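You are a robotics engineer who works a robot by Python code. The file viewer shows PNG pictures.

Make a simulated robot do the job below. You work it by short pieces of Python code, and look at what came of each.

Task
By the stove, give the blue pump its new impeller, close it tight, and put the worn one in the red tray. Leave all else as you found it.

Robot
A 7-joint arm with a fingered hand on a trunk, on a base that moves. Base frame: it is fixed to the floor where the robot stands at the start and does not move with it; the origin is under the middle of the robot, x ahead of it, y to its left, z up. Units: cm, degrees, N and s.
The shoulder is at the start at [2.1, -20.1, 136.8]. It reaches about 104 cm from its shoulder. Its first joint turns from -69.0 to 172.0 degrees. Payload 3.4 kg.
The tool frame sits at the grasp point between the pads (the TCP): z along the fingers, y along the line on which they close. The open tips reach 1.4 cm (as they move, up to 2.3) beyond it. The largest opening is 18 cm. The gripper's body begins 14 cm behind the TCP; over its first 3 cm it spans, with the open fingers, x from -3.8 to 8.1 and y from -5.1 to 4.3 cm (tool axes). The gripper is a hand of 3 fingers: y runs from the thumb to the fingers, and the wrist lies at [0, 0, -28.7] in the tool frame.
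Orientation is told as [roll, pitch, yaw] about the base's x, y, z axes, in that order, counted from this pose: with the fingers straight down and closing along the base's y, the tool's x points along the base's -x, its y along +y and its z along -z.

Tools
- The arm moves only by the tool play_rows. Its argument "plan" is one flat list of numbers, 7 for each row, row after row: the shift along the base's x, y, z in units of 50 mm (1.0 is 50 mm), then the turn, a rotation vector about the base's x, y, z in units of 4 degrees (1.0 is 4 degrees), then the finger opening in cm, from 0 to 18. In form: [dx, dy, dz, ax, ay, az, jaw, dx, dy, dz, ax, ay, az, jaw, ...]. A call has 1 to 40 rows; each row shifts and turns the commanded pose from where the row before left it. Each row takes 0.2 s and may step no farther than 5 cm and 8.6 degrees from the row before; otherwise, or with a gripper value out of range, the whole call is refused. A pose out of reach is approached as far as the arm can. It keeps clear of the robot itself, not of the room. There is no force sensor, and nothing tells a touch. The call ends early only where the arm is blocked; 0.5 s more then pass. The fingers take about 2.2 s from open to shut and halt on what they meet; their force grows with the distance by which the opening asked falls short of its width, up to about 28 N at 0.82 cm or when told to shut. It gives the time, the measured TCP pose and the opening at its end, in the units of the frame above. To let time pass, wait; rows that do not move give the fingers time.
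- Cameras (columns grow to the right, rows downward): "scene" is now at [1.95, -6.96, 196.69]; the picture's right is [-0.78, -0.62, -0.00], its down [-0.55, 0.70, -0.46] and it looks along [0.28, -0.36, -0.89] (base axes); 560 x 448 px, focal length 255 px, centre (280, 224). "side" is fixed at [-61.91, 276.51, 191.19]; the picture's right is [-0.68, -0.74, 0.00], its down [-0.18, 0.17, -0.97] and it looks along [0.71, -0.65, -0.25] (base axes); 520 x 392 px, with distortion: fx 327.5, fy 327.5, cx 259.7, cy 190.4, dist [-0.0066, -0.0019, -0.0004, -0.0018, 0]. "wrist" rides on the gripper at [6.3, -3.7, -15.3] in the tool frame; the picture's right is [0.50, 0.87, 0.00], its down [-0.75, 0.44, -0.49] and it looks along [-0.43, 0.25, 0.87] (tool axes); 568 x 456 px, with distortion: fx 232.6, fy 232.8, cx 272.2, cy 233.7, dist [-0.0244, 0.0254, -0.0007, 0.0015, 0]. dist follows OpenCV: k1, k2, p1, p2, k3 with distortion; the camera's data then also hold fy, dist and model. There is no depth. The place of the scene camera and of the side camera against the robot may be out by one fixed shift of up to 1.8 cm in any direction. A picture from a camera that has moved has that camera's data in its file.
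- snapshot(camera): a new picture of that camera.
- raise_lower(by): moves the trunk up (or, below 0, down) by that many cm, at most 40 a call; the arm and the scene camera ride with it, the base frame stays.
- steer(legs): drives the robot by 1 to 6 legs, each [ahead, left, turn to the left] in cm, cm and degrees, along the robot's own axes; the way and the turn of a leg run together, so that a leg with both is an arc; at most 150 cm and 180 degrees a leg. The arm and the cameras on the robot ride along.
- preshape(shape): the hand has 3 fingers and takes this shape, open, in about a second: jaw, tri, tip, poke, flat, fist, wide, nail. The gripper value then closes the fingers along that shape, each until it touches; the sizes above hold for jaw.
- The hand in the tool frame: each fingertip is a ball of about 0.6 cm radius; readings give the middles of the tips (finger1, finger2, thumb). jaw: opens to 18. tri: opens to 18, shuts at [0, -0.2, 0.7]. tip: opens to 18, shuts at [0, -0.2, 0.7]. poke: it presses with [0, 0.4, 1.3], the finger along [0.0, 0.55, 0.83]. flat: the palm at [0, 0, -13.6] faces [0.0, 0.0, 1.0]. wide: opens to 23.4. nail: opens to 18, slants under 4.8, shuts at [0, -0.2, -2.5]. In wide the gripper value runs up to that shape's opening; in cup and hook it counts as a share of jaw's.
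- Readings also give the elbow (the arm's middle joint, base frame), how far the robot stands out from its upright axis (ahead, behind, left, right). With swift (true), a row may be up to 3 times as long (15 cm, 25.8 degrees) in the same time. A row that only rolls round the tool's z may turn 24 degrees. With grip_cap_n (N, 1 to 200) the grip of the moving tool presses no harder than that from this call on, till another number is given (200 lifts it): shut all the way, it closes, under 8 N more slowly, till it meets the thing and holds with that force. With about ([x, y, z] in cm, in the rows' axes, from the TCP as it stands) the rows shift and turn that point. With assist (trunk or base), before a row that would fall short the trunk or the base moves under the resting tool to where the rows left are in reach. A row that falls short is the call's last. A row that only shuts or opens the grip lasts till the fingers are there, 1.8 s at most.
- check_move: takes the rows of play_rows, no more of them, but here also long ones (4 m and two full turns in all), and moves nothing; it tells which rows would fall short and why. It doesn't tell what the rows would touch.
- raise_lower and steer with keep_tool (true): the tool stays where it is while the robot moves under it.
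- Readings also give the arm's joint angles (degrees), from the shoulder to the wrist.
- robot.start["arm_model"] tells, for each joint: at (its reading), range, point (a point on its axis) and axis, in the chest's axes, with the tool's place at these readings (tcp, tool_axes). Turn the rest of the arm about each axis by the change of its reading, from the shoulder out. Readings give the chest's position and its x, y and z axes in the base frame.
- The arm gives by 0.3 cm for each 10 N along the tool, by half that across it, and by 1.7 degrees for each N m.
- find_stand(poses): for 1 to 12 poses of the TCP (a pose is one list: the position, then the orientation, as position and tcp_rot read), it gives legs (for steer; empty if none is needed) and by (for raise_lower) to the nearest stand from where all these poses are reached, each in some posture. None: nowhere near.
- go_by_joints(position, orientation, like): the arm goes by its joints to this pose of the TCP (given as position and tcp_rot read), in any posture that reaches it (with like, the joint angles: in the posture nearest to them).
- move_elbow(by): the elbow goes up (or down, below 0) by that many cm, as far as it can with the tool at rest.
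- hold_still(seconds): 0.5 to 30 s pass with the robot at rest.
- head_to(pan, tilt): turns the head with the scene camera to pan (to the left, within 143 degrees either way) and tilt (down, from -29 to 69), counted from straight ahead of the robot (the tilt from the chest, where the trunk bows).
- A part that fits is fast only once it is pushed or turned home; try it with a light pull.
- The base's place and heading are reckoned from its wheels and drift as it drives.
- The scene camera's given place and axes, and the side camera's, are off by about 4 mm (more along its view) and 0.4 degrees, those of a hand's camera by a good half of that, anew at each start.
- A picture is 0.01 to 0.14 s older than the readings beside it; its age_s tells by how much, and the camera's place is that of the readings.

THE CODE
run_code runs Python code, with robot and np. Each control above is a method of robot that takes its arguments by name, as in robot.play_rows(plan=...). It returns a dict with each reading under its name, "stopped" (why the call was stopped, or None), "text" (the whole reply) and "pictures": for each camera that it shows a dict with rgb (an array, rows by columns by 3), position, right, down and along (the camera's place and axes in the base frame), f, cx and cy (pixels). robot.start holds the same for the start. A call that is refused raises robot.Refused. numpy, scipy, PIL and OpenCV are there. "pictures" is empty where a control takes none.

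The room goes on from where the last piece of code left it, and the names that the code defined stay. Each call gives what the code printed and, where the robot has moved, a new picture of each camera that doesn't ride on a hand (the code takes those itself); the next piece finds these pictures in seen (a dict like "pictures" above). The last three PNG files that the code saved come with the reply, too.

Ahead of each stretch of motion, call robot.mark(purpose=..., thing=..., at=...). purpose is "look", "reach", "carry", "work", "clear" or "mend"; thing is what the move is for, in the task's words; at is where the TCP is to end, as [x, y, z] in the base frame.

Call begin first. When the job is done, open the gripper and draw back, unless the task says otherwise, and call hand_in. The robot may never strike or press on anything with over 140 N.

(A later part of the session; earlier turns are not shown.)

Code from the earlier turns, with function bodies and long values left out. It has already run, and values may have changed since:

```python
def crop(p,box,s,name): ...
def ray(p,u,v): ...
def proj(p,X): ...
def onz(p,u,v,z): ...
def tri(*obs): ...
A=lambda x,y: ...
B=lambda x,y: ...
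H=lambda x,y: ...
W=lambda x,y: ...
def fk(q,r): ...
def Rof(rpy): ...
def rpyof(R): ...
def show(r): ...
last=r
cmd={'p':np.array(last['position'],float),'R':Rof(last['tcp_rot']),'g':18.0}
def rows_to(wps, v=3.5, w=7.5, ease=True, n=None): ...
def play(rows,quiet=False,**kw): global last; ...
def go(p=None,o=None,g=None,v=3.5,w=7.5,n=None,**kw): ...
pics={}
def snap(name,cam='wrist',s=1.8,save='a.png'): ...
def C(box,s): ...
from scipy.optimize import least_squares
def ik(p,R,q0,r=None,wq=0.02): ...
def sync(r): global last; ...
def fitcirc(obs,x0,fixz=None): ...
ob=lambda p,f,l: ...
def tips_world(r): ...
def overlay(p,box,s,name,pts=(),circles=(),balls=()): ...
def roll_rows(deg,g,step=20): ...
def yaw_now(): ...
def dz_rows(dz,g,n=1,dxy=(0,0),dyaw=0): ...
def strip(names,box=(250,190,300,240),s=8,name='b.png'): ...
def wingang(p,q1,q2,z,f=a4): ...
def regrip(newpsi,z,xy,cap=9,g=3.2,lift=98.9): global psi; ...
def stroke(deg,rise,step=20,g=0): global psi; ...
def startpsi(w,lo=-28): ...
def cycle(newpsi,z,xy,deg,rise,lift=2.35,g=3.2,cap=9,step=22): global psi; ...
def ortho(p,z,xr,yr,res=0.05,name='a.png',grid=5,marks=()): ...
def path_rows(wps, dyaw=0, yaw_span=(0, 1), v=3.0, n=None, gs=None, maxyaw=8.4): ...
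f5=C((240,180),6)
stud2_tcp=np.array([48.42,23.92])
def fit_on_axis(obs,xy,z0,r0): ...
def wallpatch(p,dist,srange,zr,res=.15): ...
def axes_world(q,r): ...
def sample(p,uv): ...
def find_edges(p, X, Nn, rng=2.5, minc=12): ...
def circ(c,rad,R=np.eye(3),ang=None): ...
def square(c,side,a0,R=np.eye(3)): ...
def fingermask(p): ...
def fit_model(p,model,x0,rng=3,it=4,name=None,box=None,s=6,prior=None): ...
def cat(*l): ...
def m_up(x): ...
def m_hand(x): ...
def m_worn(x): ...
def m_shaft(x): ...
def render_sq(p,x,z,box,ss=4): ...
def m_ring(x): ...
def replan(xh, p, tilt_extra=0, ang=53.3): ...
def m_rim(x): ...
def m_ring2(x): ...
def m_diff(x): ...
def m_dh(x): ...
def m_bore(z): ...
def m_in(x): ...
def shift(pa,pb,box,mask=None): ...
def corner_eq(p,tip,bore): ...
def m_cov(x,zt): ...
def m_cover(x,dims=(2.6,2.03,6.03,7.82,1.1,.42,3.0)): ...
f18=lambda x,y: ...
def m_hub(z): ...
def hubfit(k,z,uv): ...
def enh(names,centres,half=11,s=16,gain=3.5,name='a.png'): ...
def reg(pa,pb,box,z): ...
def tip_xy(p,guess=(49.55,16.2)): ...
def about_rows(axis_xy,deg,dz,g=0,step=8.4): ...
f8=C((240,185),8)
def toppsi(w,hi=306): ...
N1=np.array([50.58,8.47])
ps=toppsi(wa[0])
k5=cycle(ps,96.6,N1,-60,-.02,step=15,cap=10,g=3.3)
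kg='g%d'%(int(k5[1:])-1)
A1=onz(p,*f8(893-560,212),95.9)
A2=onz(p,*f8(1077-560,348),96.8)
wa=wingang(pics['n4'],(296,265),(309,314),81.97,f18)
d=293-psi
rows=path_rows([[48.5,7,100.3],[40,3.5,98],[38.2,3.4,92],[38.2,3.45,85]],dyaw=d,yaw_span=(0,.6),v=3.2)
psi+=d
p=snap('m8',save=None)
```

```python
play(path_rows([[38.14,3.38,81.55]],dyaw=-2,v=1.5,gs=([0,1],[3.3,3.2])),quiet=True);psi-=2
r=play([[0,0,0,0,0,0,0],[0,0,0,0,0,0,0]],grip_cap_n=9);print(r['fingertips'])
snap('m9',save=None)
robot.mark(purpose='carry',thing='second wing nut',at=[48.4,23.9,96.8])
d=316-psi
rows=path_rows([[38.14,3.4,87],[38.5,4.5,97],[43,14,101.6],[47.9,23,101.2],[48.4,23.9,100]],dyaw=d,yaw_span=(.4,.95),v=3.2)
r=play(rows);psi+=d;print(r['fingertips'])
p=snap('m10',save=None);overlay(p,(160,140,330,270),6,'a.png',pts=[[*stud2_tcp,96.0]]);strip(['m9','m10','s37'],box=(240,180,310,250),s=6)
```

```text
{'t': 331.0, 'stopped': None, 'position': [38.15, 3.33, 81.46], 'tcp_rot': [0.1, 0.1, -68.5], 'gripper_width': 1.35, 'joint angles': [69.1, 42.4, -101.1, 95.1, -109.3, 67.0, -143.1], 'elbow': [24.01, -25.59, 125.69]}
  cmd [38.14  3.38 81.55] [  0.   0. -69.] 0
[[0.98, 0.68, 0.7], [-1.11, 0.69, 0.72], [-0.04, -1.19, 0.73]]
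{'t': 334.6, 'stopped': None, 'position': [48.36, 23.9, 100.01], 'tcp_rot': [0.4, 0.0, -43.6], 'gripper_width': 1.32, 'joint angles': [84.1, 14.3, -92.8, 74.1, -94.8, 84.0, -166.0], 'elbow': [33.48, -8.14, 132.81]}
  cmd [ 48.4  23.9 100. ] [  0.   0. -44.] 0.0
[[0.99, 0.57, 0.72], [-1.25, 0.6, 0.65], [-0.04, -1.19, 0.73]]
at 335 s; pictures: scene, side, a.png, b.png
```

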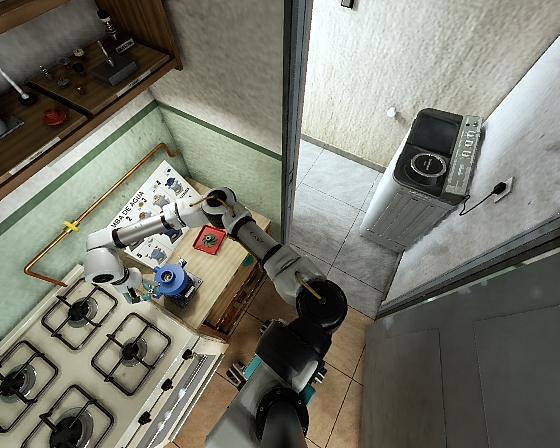

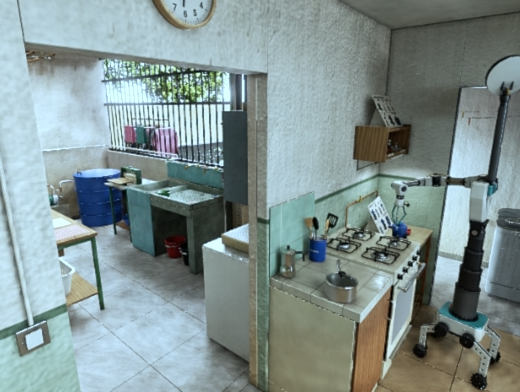

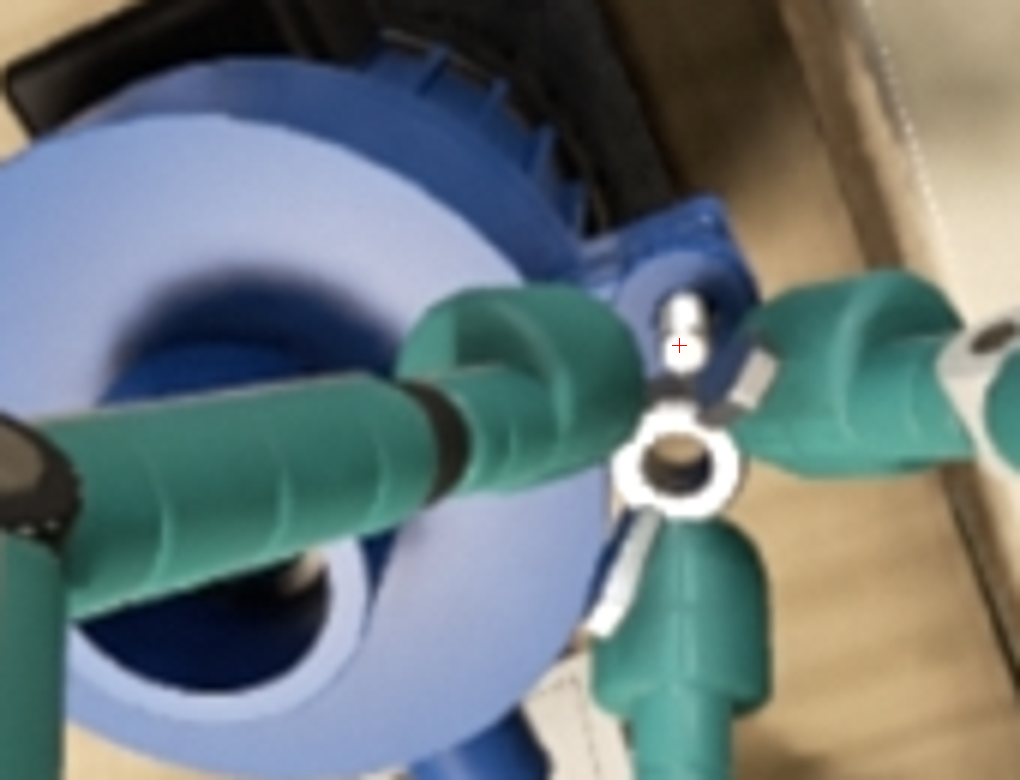

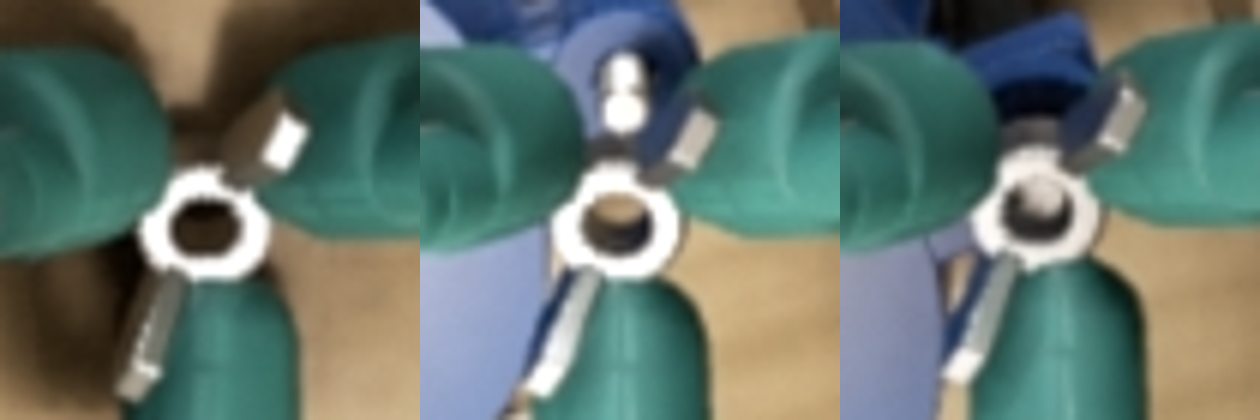

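```python
m9,m10=pics['m9'],pics['m10']
dcam=((m9['position'][2]+m9['tcp'][2]+15.35)/2-81.08);print(dcam)
stud=onz(m10,*f5(622-420,113),96.0)[:2]
def nutbottom(k):
    p=pics[k];z=(p['position'][2]+p['tcp'][2]+15.35)/2-dcam
    h=hubfit(k,z,(272.3,217.2));rt=np.array(p['right'][:2]);return h[:2]+.04*rt,z-1.08
nb_,zb=nutbottom('m10');err=stud-nb_;print('stud',stud,'nut',nb_,zb,'err',err)
robot.mark(purpose='work',thing='second wing nut onto the far stud',at=[48.3,23.95,97.0])
dz=96.3-zb
r=play(dz_rows(dz/2,0,2,dxy=err)+dz_rows(dz/2,0,2)+dz_rows(0,0,1))
p=snap('m11',save=None)
def regmany(pa,pb,items):
    Xs=[];As=[];fm=fingermask(pa)|fingermask(pb)
    for box,z in items:
        v,u=np.mgrid[box[1]:box[3],box[0]:box[2]];X=np.array([onz(pa,a,b,z) for a,b in zip(u.ravel(),v.ravel())])
        q=np.round(proj(pb,X)).astype(int);ok=~fm[v.ravel(),u.ravel()]&~fm[q[:,1],q[:,0]]
        Xs.append(X[ok]);As.append(pa['rgb'].astype(float)[v.ravel(),u.ravel()][ok])
    Xs=np.vstack(Xs);As=np.vstack(As)
    return least_squares(lambda x:(x[2]*sample(pb,proj(pb,Xs+[x[0],x[1],0]))-As).ravel(),[.01,.01,1],loss='soft_l1',f_scale=8,x_scale=[.1,.1,.1]).x[:2]
def covfit(k): return fit_model(pics[k],lambda x:cat(circ([x[0],x[1],94.78],6.05),circ([x[0],x[1],97.7],2.57),circ([x[0],x[1],97.7],2.03)),[49.65,16.25])[0]
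ca,cb=covfit('m10'),covfit('m11');nb2,zb2=nutbottom('m11')
print('cover shift',cb-ca,'reg',regmany(m10,p,[((262,168,284,180),93.6)]),'nut',nb2,zb2,'err',stud+(cb-ca)-nb2)
for k,z in(('s35',96.24),('s33',96.15),('s31',96.07)): print(k,'nut-cover',hubfit(k,z,(273.5,214.5))[:2]-covfit(k))
print('stud-cover now',stud-ca,'nut-cover now',nb2-cb)
overlay(p,(160,140,330,270),6,'a.png')
```

```text
15.75
stud [48.543 23.928] nut [48.632 23.858] 98.5 err [-0.089  0.071]
{'t': 335.9, 'stopped': None, 'position': [48.4, 24.16, 97.85], 'tcp_rot': [0.4, 0.0, -43.6], 'gripper_width': 1.43, 'joint angles': [82.5, 13.8, -93.6, 73.4, -95.9, 82.4, -165.9], 'elbow': [33.53, -8.0, 131.52]}
  cmd [48.31 23.97 97.8 ] [  0.   0. -44.] 0
cover shift [-0.004  0.063] reg [-0.034  0.096] nut [48.468 24.22 ] 96.375 err [ 0.071 -0.229]
s35 nut-cover [-1.109  7.692]
s33 nut-cover [-1.194  7.808]
s31 nut-cover [-1.209  7.783]
stud-cover now [-1.05   7.669] nut-cover now [-1.121  7.898]
at 336 s; pictures: scene, side, a.png
```

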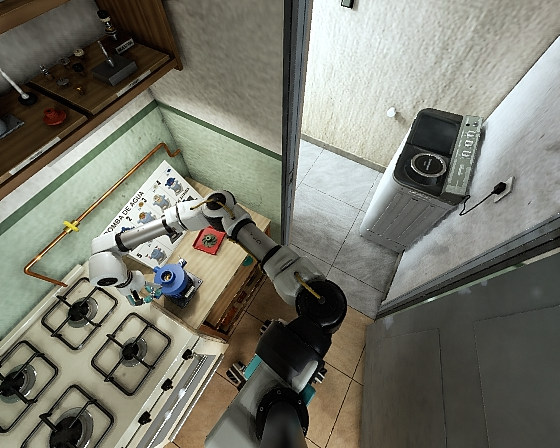

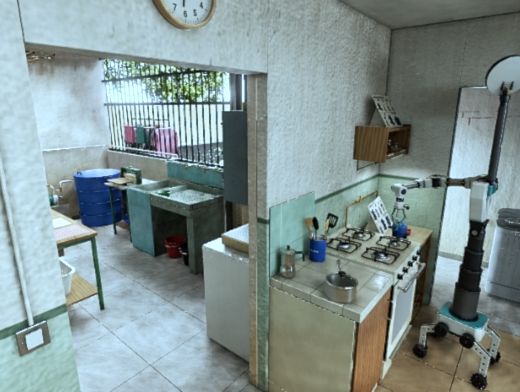

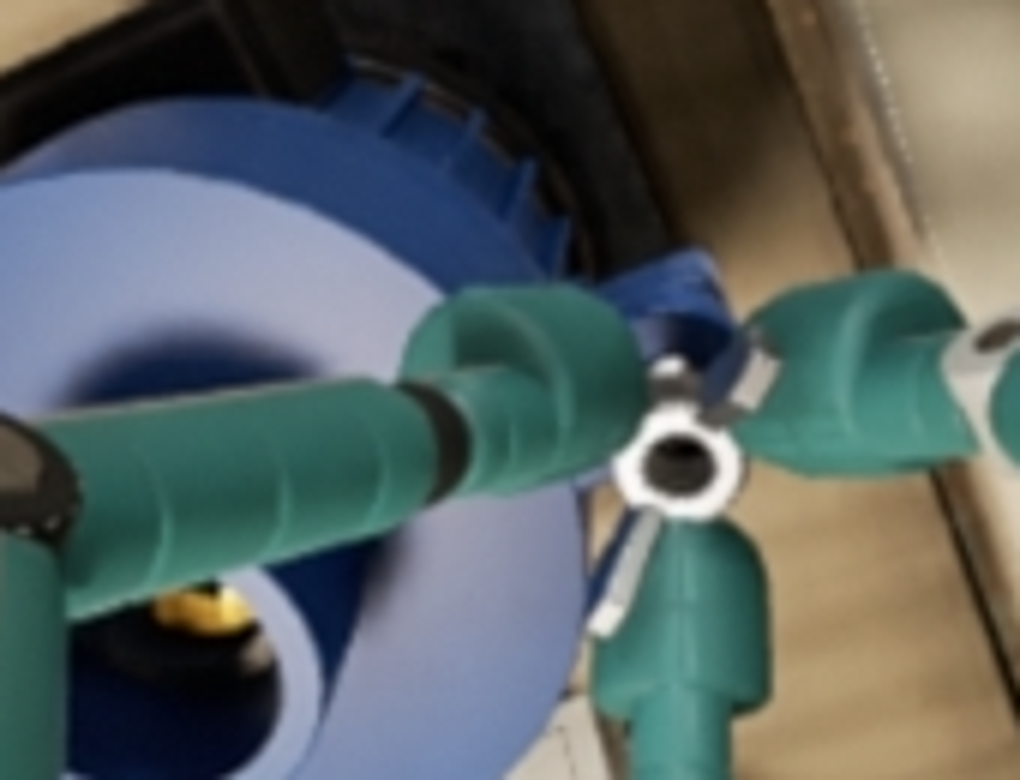

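```python
r=play(dz_rows(0,0,1,dxy=(.05,-.22))+dz_rows(-.15,0,1)+dz_rows(-.8,0,4)+dz_rows(0,0,1));print(r['fingertips'])
p=snap('m12',save=None);nb3,zb3=nutbottom('m12');print(nb3-covfit('m12'),zb3)
strip(['m11','m12','m6'],box=(255,195,295,240),s=9,name='a.png')
```

```text
{'t': 337.6, 'stopped': None, 'position': [48.33, 24.04, 96.84], 'tcp_rot': [0.3, 0.0, -43.6], 'gripper_width': 1.43, 'joint angles': [81.7, 13.9, -94.0, 73.1, -96.4, 81.6, -166.2], 'elbow': [33.45, -7.97, 131.27]}
  cmd [48.36 23.75 96.85] [  0.   0. -44.] 0
[[0.99, 0.57, 0.72], [-1.25, 0.6, 0.65], [-0.04, -1.19, 0.73]]
[-1.057  7.682] 95.315
at 338 s; pictures: scene, side, a.png
```

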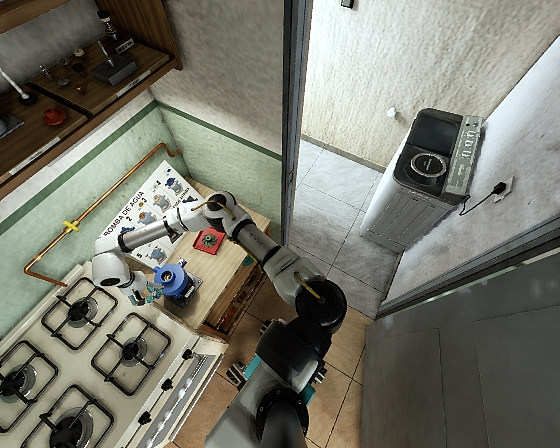

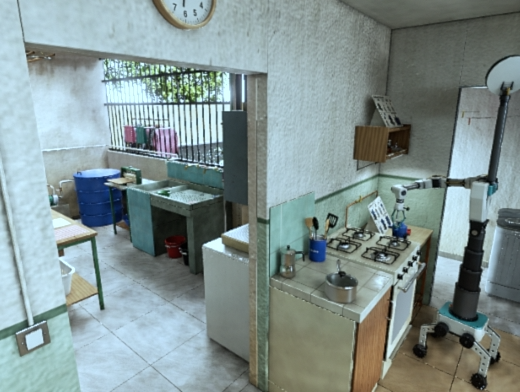

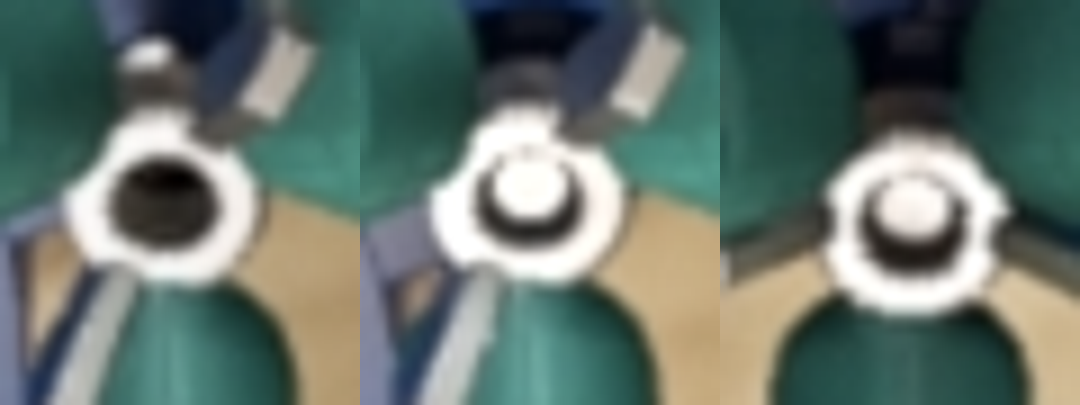

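```python
print(wingang(pics['m12'],(277,140),(126,377),97.35,f5))
N2=np.array([48.47,23.66])
robot.mark(purpose='work',thing='far wing nut',at=[*N2,96.5])
dzs=np.r_[np.full(3,-.08),np.full(36,-.1/36)]
r=play(about_rows(N2,-327,dzs));psi-=327;print(r['fingertips'])
p=snap('m13',save=None);strip(['m12','m13'],box=(240,185,310,250),s=8,name='a.png')
```

```text
(np.float64(136.7), array([48.46, 23.87, 97.35]), np.float64(3.62))
{'t': 345.9, 'stopped': None, 'position': [48.32, 23.94, 96.67], 'tcp_rot': [0.4, 0.0, -9.9], 'gripper_width': 1.39, 'joint angles': [72.9, 14.1, -80.1, 73.5, -107.7, 90.0, 158.0], 'elbow': [32.15, -8.1, 126.41]}
  cmd [48.33 23.68 96.51] [  0.   0. -11.] 0
[[1.1, 0.59, 0.66], [-1.12, 0.59, 0.62], [0.07, -1.11, 0.7]]
at 346 s; pictures: scene, side, a.png
```

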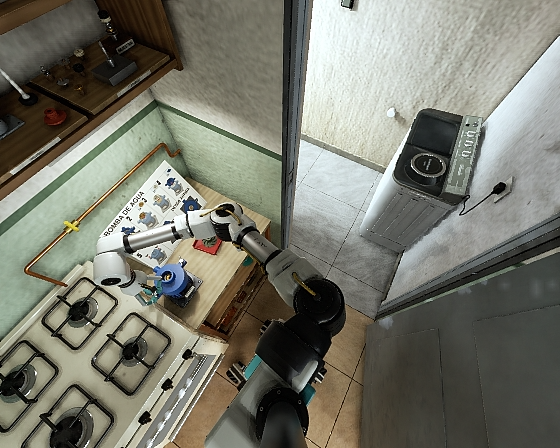

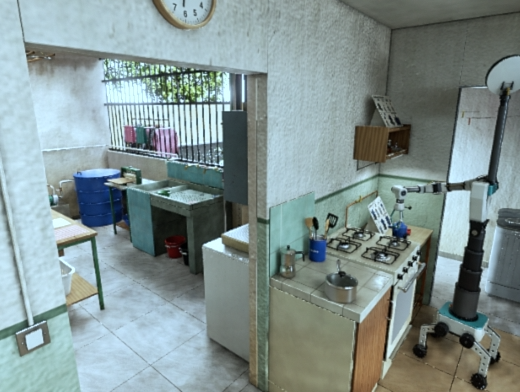

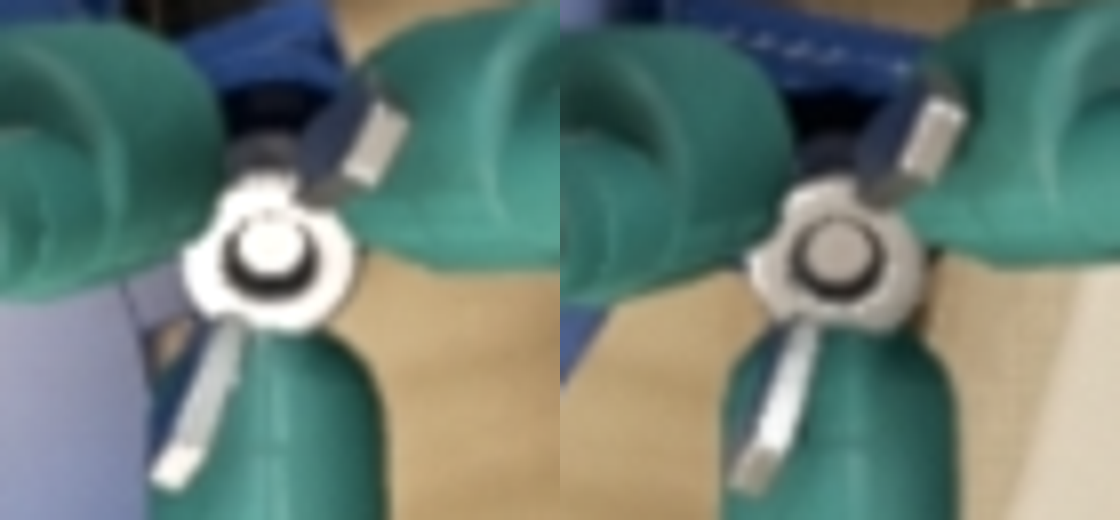

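```python
wa=wingang(pics['m13'],(935-560,138),(757-560,468),97.1,f8);print(wa)
N2=np.array([48.42,23.72])
ks=[];w=wa[0]
for i,z in enumerate((96.62,96.55,96.5)):
    ps=toppsi(w,hi=316);print(ps)
    ks.append(cycle(ps,z,N2,-17-ps,-.12,step=23.5,cap=9));w=-17+4
    if last['stopped'] or abs(last['joint angles'][6])>170: break
strip(ks,box=(240,185,310,250),s=6,name='a.png')
```

```text
(np.float64(174.6), array([48.61, 24.14, 97.1 ]), np.float64(3.66))
294.6
s117 t 356.4 grip [48.48, 23.73, 96.56] 1.45 end [48.48, 23.91, 96.5] 1.41 cmd [48.42 23.72 96.5 ] J7 164.0 [0.1, -0.1, -16.3] [[1.16, 0.75, 0.68], [-0.97, 0.46, 0.68], [0.05, -1.29, 0.66]]
287
s119 t 366.0 grip [48.41, 23.88, 96.48] 1.39 end [48.36, 23.7, 96.48] 1.39 cmd [48.42 23.72 96.43] J7 163.5 [0.3, 0.0, -16.2] [[1.14, 0.55, 0.76], [-1.14, 0.62, 0.76], [0.0, -1.24, 0.7]]
287
s121 t 376.0 grip [48.37, 23.85, 96.51] 1.2 end [48.49, 23.77, 96.31] 1.33 cmd [48.42 23.72 96.38] J7 163.1 [0.6, -0.1, -16.2] [[1.06, 0.65, 0.79], [-1.03, 0.75, 0.72], [0.06, -1.15, 0.74]]
at 376 s; pictures: scene, side, a.png
```

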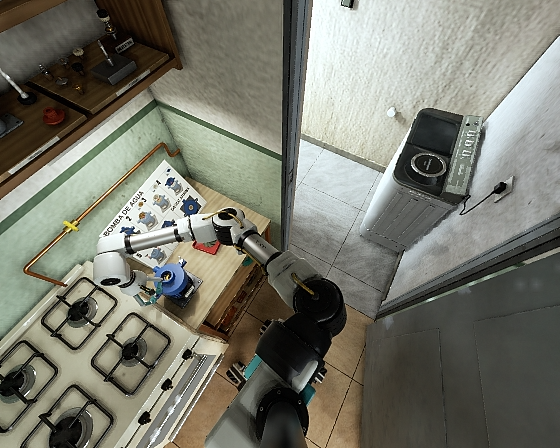

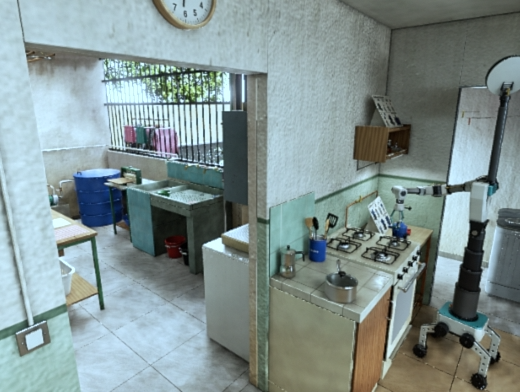

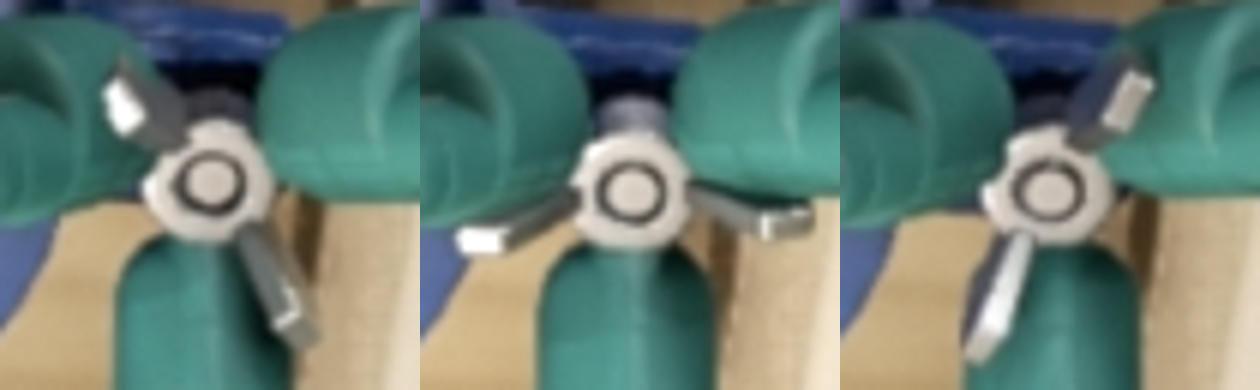

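```python
f6=C((240,185),6)
wa=wingang(pics[ks[-1]],(1128-840,102),(985-840,342),96.85,f6);print(wa)
ps=toppsi(wa[0],hi=316);print(ps)
k6=cycle(ps,96.55,N2,-235,-.05,step=20,cap=10)
kg='g%d'%(int(k6[1:])-1)
strip([kg,k6],box=(240,185,310,250),s=8,name='a.png');print(psi,last['tcp_rot'])
```

```text
(np.float64(166.1), array([48.53, 24.  , 96.85]), np.float64(3.58))
286.1
s123 t 385.7 grip [48.44, 23.82, 96.58] 1.43 end [48.4, 23.85, 96.49] 1.33 cmd [48.42 23.72 96.5 ] J7 95.5 [0.3, -0.4, 52.1] [[1.0, 0.72, 0.7], [-0.99, 0.56, 0.72], [-0.03, -1.14, 0.61]]
51.10000000000002 [0.3, -0.4, 52.1]
at 386 s; pictures: scene, side, a.png
```

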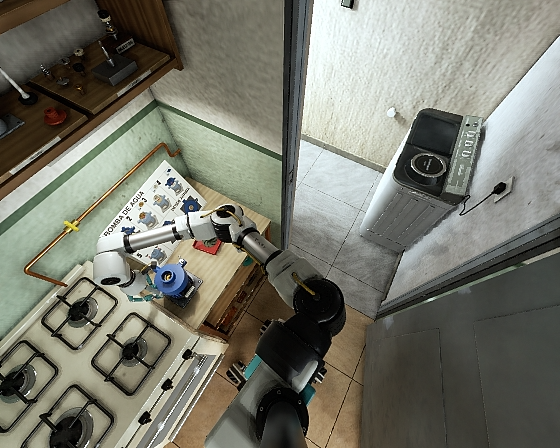

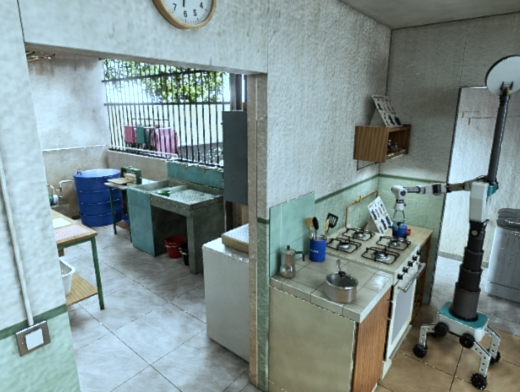

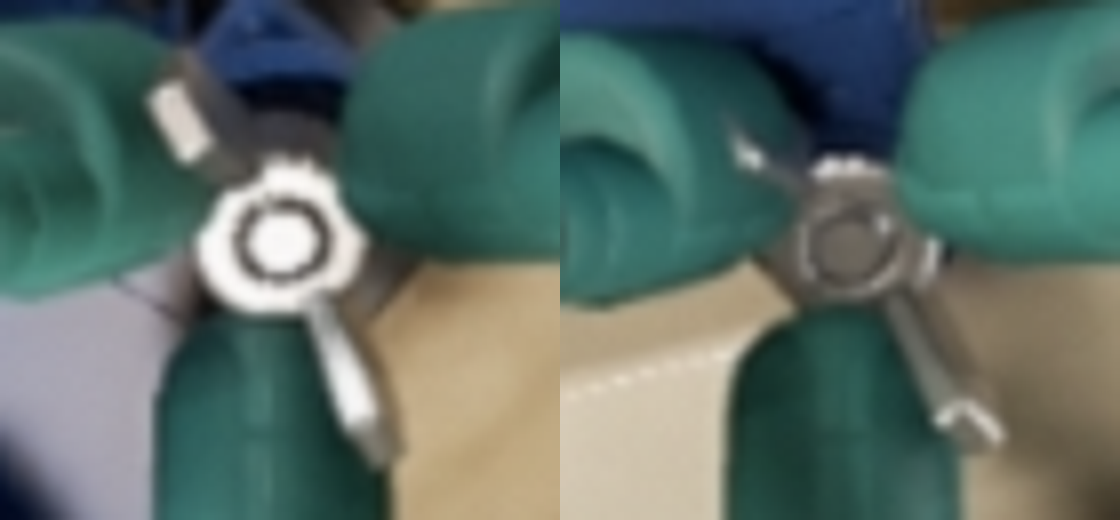

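```python
robot.mark(purpose='work',thing='far wing nut',at=[48.42,23.72,96.5])
stroke(-35,0,step=12)
snap('t1',save=None)
strip([k6,'t1'],box=(240,185,310,250),s=8,name='a.png')
print(last['text'])
```

```text
{'t': 386.9, 'stopped': None, 'position': [48.64, 23.71, 96.47], 'tcp_rot': [0.3, -0.4, 16.8], 'gripper_width': 1.34, 'joint angles': [70.2, 13.6, -75.6, 73.6, -111.5, 92.8, 130.4], 'elbow': [31.49, -7.84, 124.63]}
  cmd [48.42 23.72 96.5 ] [ 0.   0.  16.1] 0
[[1.19, 0.61, 0.8], [-0.94, 0.67, 0.67], [-0.03, -1.14, 0.61]]
t: 386.9
position: [48.64, 23.71, 96.47]
tcp_rot: [0.3, -0.4, 16.8]
gripper_width: 1.34
shape: jaw
fingertips: [[1.19, 0.61, 0.8], [-0.94, 0.67, 0.67], [-0.03, -1.14, 0.61]]
joint angles: [70.2, 13.6, -75.6, 73.6, -111.5, 92.8, 130.4]
elbow: [31.49, -7.84, 124.63]
joints allow a turn about the tool's z of: [60.0, -300.0]
trunk travel left (down, up): [-47.4, 6.9]
robot x, y, heading: [-6.64, 18.14, 0.5]
stands out: [65.5, 28.1, 26.1, 34.3]
chest position: [-5.88, 17.88, 136.87]
chest axes: [[1.0, 0.0033, -0.0068], [-0.0033, 1.0, 0.0017], [0.0068, -0.0017, 1.0]]
head pan, tilt: [-51.7, 62.6]
at 387 s; pictures: scene, side, a.png
```

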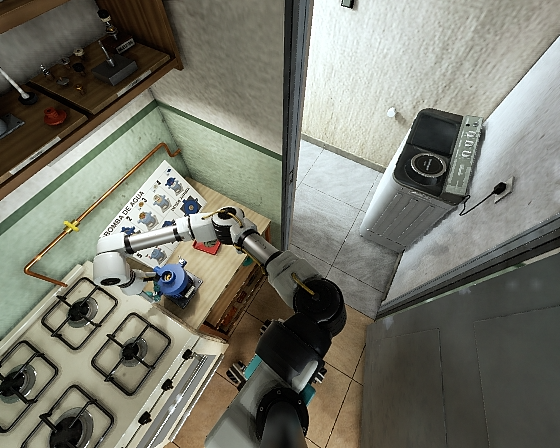

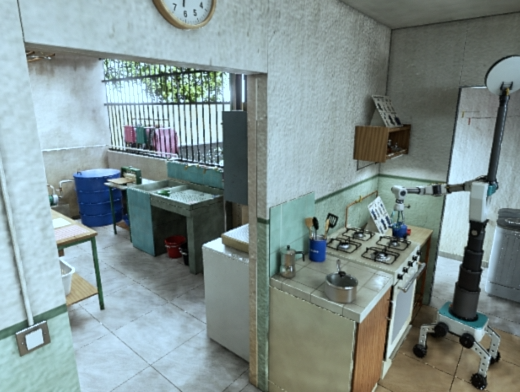

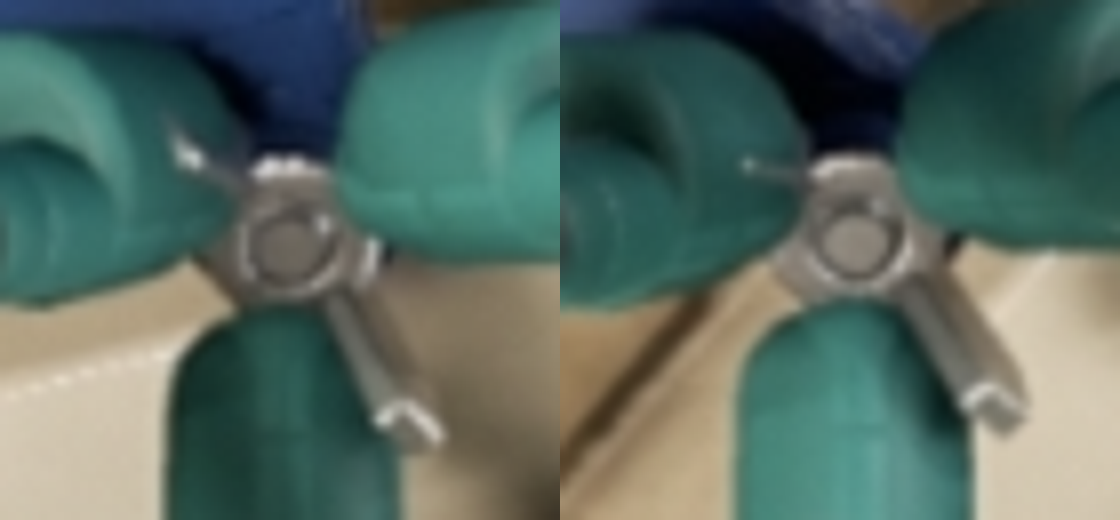

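```python
stroke(-35,0,step=10)
snap('t2',save=None)
strip(['t1','t2'],box=(240,185,310,250),s=8,name='a.png')
print(last['text'])
```

```text
{'t': 388.3, 'stopped': None, 'position': [48.74, 23.67, 96.39], 'tcp_rot': [0.2, -0.4, -18.0], 'gripper_width': 1.34, 'joint angles': [68.4, 13.2, -72.6, 73.8, -114.4, 94.7, 164.4], 'elbow': [31.26, -7.77, 123.51]}
  cmd [48.42 23.72 96.5 ] [  0.    0.  -18.9] 0
[[0.99, 1.09, 0.74], [-0.64, 0.67, 0.59], [-0.03, -1.14, 0.61]]
t: 388.3
position: [48.74, 23.67, 96.39]
tcp_rot: [0.2, -0.4, -18.0]
gripper_width: 1.34
shape: jaw
fingertips: [[0.99, 1.09, 0.74], [-0.64, 0.67, 0.59], [-0.03, -1.14, 0.61]]
joint angles: [68.4, 13.2, -72.6, 73.8, -114.4, 94.7, 164.4]
elbow: [31.26, -7.77, 123.51]
joints allow a turn about the tool's z of: [10.0, -340.0]
trunk travel left (down, up): [-47.4, 6.9]
robot x, y, heading: [-6.64, 18.14, 0.5]
stands out: [65.7, 28.0, 26.1, 34.3]
chest position: [-5.82, 17.83, 136.83]
chest axes: [[1.0, 0.0033, -0.0076], [-0.0033, 1.0, 0.0019], [0.0076, -0.0018, 1.0]]
head pan, tilt: [-51.7, 62.6]
at 388 s; pictures: scene, side, a.png
```

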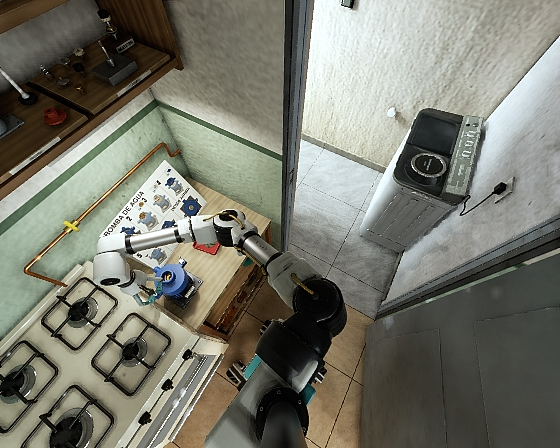

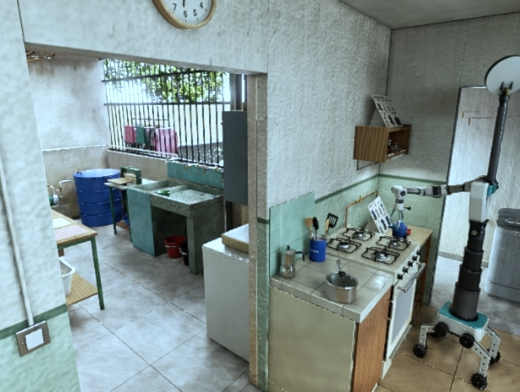

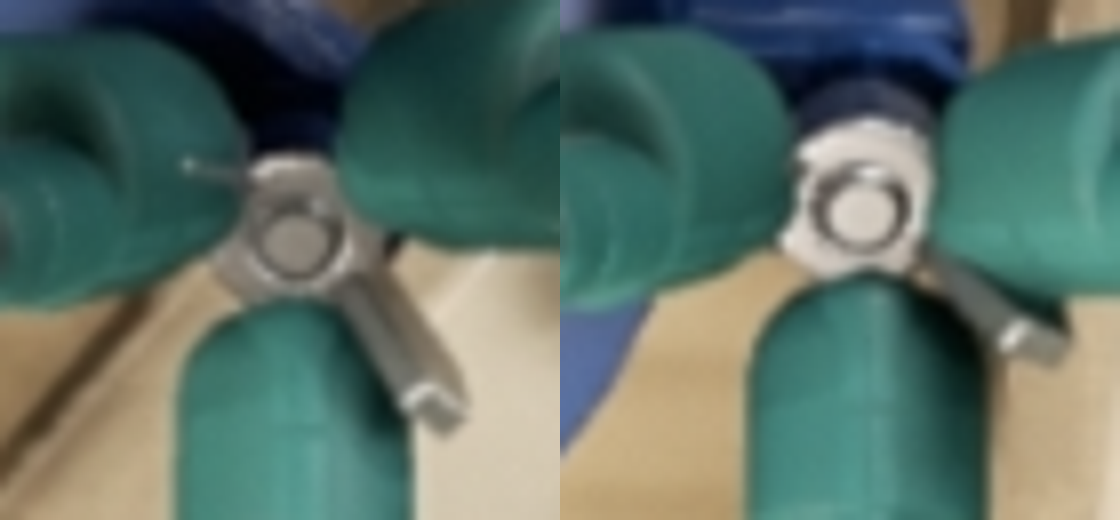

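```python
for k,c,t,o in ((k6,(292,243),(412,425),0),('t1',(294,240),(436,408),0),('t2',(860,212),(1033,342),560)):
    p=pics[k]
    C=onz(p,*f8(c[0]-o,c[1]),96.0);W=onz(p,*f8(t[0]-o,t[1]),96.85)
    print(k,C.round(2),W.round(2),round(np.degrees(np.arctan2(*(W-C)[1::-1]))%180,1),np.linalg.norm((W-C)[:2]).round(2),p['rpy'])
crop(pics['t2'],(150,100,420,330),4,'a.png')
print([k for k in pics][-45:])
```

```text
s123 [48.25 23.94 96.  ] [47.35 25.54 96.85] 119.4 1.84 [ 0.3 -0.4 52.1]
t1 [48.33 23.94 96.  ] [48.27 25.79 96.85] 91.7 1.85 [ 0.3 -0.4 16.8]
t2 [48.39 23.89 96.  ] [48.94 25.61 96.85] 72.1 1.8 [  0.2  -0.4 -18. ]
['c6', 'c7', 'c8', 'c9', 'c10', 'c11', 'c12', 'm0', 'm1', 'm2', 'm3', 'm4', 'm5', 'm6', 'm7', 'g94', 's95', 'g96', 's97', 'g98', 's99', 'g100', 's101', 't1', 't2', 't3', 't4', 't5', 'g107', 's108', 't6', 'm8', 'm9', 'm10', 'm11', 'm12', 'm13', 'g116', 's117', 'g118', 's119', 'g120', 's121', 'g122', 's123']
at 388 s; pictures: a.png
```

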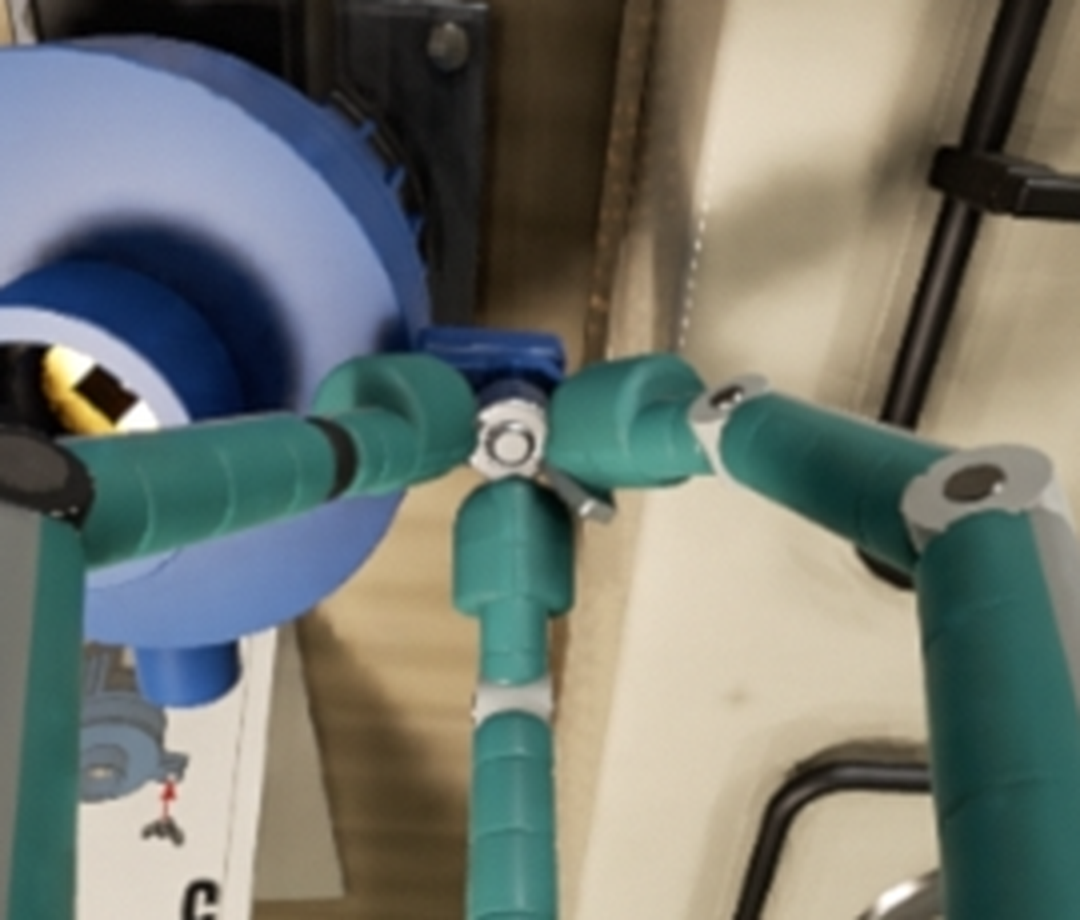

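```python
ks=['t3','t4','t5','g107','s108','t6']
for k in ks: print(k,pics[k]['tcp'],pics[k]['rpy'])
strip(ks[:3],box=(235,180,315,255),s=6,name='a.png')
strip(ks[3:],box=(235,180,315,255),s=6,name='b.png')
```

```text
t3 [50.4   8.58 96.26] [ 0.2  0.2 12.5]
t4 [50.45  8.6  96.13] [0.1 0.3 0.5]
t5 [50.46  8.7  96.14] [  0.    0.2 -24.5]
g107 [50.7   8.49 96.44] [  0.1   0.  -58. ]
s108 [50.15  8.02 96.4 ] [  -0.2   -0.3 -117.2]
t6 [50.65  8.71 96.46] [  -0.1    0.  -109.8]
at 388 s; pictures: a.png, b.png
```

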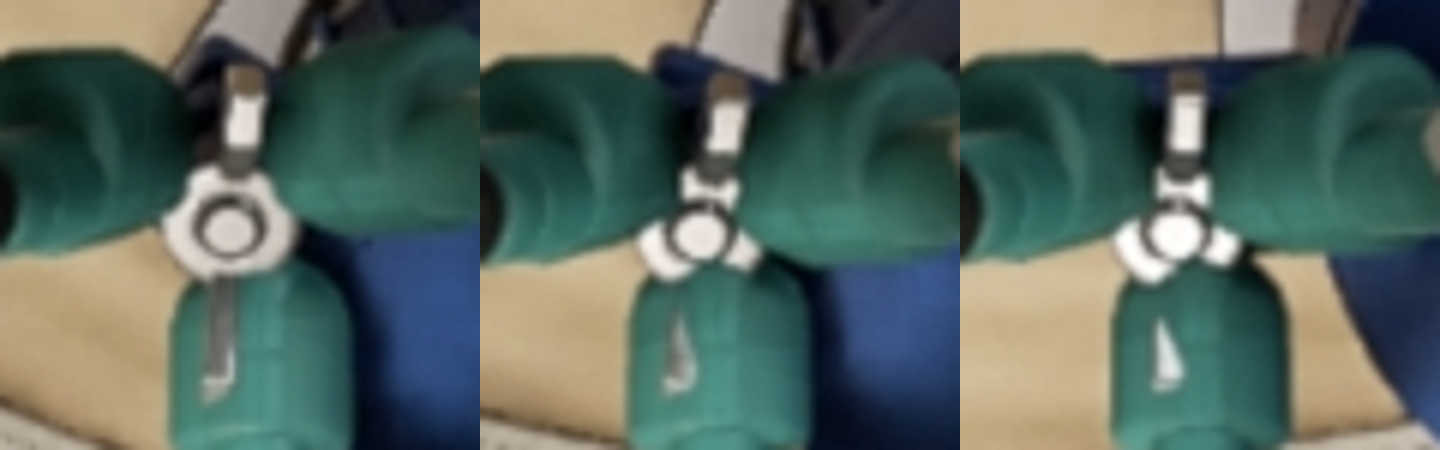

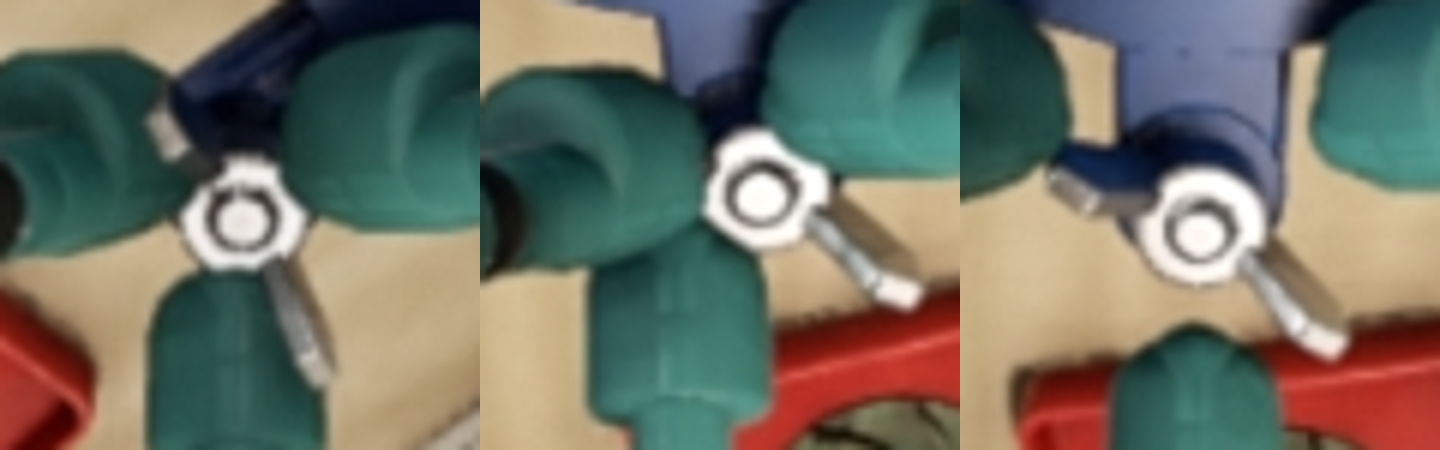

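```python
robot.mark(purpose='work',thing='far wing nut',at=[48.42,23.72,96.5])
play(roll_rows(8,0,8),quiet=True);psi+=8
k7=cycle(72.1,96.55,N2,-40,0,step=12,cap=13,g=3.3)
ks=list(pics)[-2:];print(ks)
strip(ks,box=(240,185,310,250),s=8,name='a.png')
```

```text
s125 t 396.2 grip [48.42, 23.8, 96.85] 1.44 end [48.58, 24.07, 96.91] 1.28 cmd [48.42 23.72 96.55] J7 113.8 [0.1, -0.3, 33.4] [[1.08, 0.14, 0.58], [0.01, 1.13, 0.47], [0.04, -0.76, 0.52]]
['g124', 's125']
at 396 s; pictures: scene, side, a.png
```

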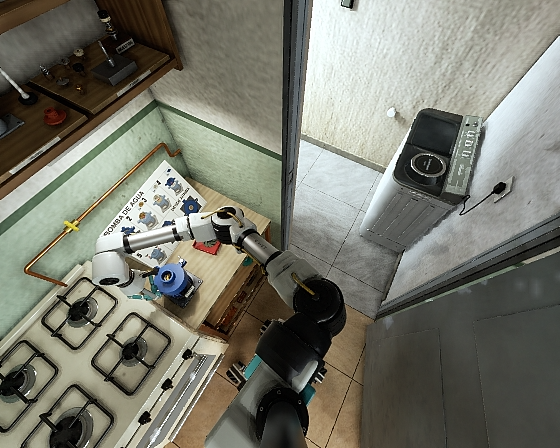

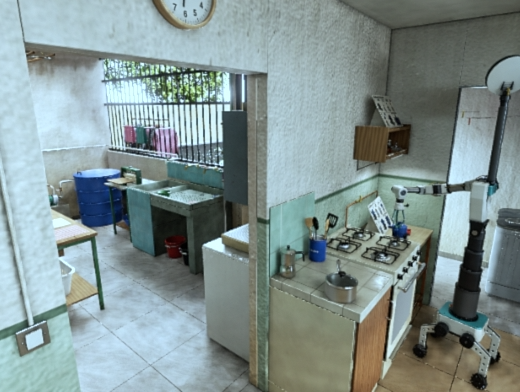

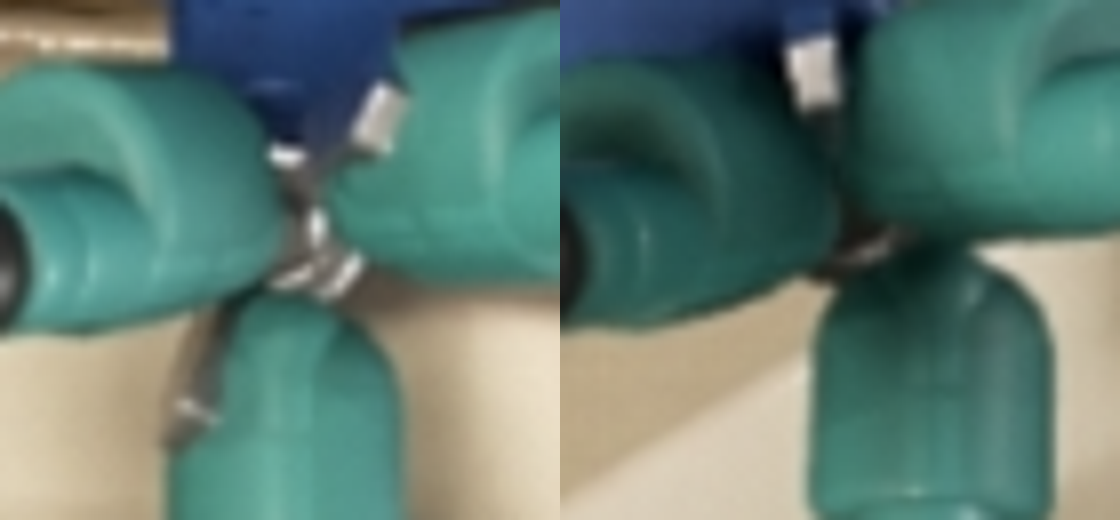

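```python
print(wingang(pics['g124'],(380,115),(192,420),96.85,f8))
p=pics['s125']
W=onz(p,*f8(812-560,70),96.85);print(W, np.degrees(np.arctan2(W[1]-23.92,W[0]-48.35))%180)
p=pics['g124']
W=onz(p,*f8(380,115),96.85);print(W, np.degrees(np.arctan2(W[1]-23.92,W[0]-48.35))%180)
crop(pics['s125'],(150,100,420,330),4,'a.png')
print(last['text'])
```

```text
(np.float64(74.1), array([48.1 , 24.1 , 96.85]), np.float64(3.5))
[47.911 22.364 96.85 ] 74.25149225526602
[47.622 22.419 96.85 ] 64.13266105572153
t: 396.2
position: [48.58, 24.07, 96.91]
tcp_rot: [0.1, -0.3, 33.4]
gripper_width: 1.28
shape: jaw
fingertips: [[1.08, 0.14, 0.58], [0.01, 1.13, 0.47], [0.04, -0.76, 0.52]]
joint angles: [70.7, 13.4, -75.7, 73.4, -111.2, 92.9, 113.8]
elbow: [31.59, -7.7, 124.52]
joints allow a turn about the tool's z of: [60.0, -280.0]
trunk travel left (down, up): [-47.4, 6.9]
robot x, y, heading: [-6.64, 18.14, 0.5]
stands out: [65.4, 28.1, 26.1, 34.2]
chest position: [-6.13, 17.92, 136.93]
chest axes: [[1.0, 0.0033, -0.0052], [-0.0033, 1.0, 0.0017], [0.0052, -0.0017, 1.0]]
head pan, tilt: [-51.7, 62.6]
at 396 s; pictures: a.png
```

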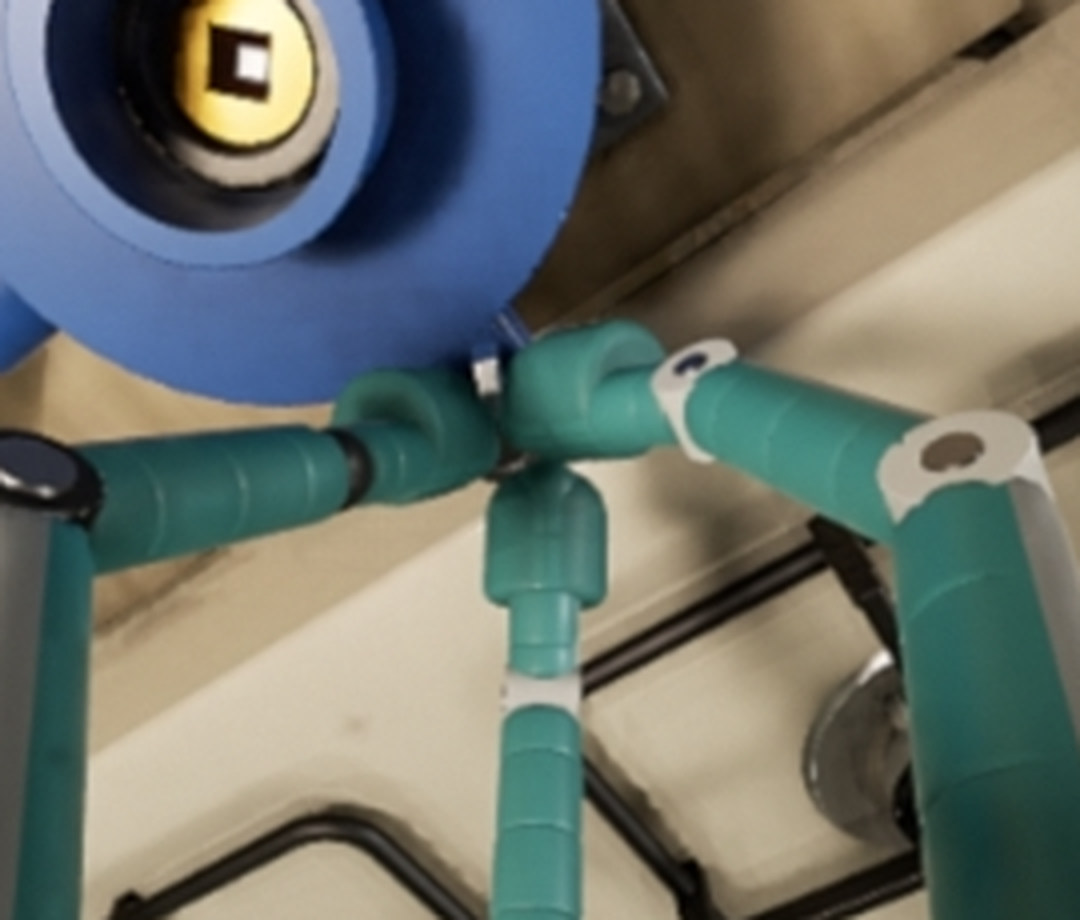

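```python
for k in ['g116','s117','g118','s119','g120','s121','g122','s123','t1','t2','g124','s125','g107','s108','t6']:
    print(k,pics[k]['tcp'],pics[k]['rpy'])
print(psi, rpyof(cmd['R']))
print(list(pics))
```

```text
g116 [48.48 23.73 96.56] [  0.2   0.1 -64.9]
s117 [48.48 23.91 96.5 ] [  0.1  -0.1 -16.3]
g118 [48.41 23.88 96.48] [ -0.1  -0.1 -72.3]
s119 [48.36 23.7  96.48] [  0.3   0.  -16.2]
g120 [48.37 23.85 96.51] [  0.   -0.1 -72.3]
s121 [48.49 23.77 96.31] [  0.6  -0.1 -16.2]
g122 [48.44 23.82 96.58] [  0.2  -0.2 -73.2]
s123 [48.4  23.85 96.49] [ 0.3 -0.4 52.1]
t1 [48.64 23.71 96.47] [ 0.3 -0.4 16.8]
t2 [48.74 23.67 96.39] [  0.2  -0.4 -18. ]
g124 [48.42 23.8  96.85] [ 0.4 -0.1 72.9]
s125 [48.58 24.07 96.91] [ 0.1 -0.3 33.4]
g107 [50.7   8.49 96.44] [  0.1   0.  -58. ]
s108 [50.15  8.02 96.4 ] [  -0.2   -0.3 -117.2]
t6 [50.65  8.71 96.46] [  -0.1    0.  -109.8]
32.099999999999994 [ 0.   0.  32.1]
['sc0', 'sd0', 'sc1', 'w1', 'w2', 'w3', 'w4', 'w5', 'w6', 'w7', 'w8', 'w9', 'w10', 'w11', 'w12', 'w13', 'w14', 'w15', 'w16', 'g19', 's20', 'w17', 'w18', 'w19', 'w20', 'w21', 'w22', 'w23', 'w24', 'w25', 'g30', 's31', 'g32', 's33', 'g34', 's35', 'g36', 's37', 'w26', 'w27', 'w28', 'w29', 'c0', 'c1', 'c2', 'c3', 'd0', 'd1', 'd2', 'd3', 'd4', 'd5', 'i0', 'i1', 'i2', 'i3', 'i4', 'n0', 'n1', 'n2', 'n3', 'n4', 'n5', 'n6', 'n7', 'n8', 'n9', 'n10', 'd6', 'd7', 'd8', 'd9', 'd10', 'd11', 'd12', 'd13', 'd14', 'c4', 'c5', 'c6', 'c7', 'c8', 'c9', 'c10', 'c11', 'c12', 'm0', 'm1', 'm2', 'm3', 'm4', 'm5', 'm6', 'm7', 'g94', 's95', 'g96', 's97', 'g98', 's99', 'g100', 's101', 't1', 't2', 't3', 't4', 't5', 'g107', 's108', 't6', 'm8', 'm9', 'm10', 'm11', 'm12', 'm13', 'g116', 's117', 'g118', 's119', 'g120', 's121', 'g122', 's123', 'g124', 's125']
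at 396 s; pictures: none, as the robot has not moved
```

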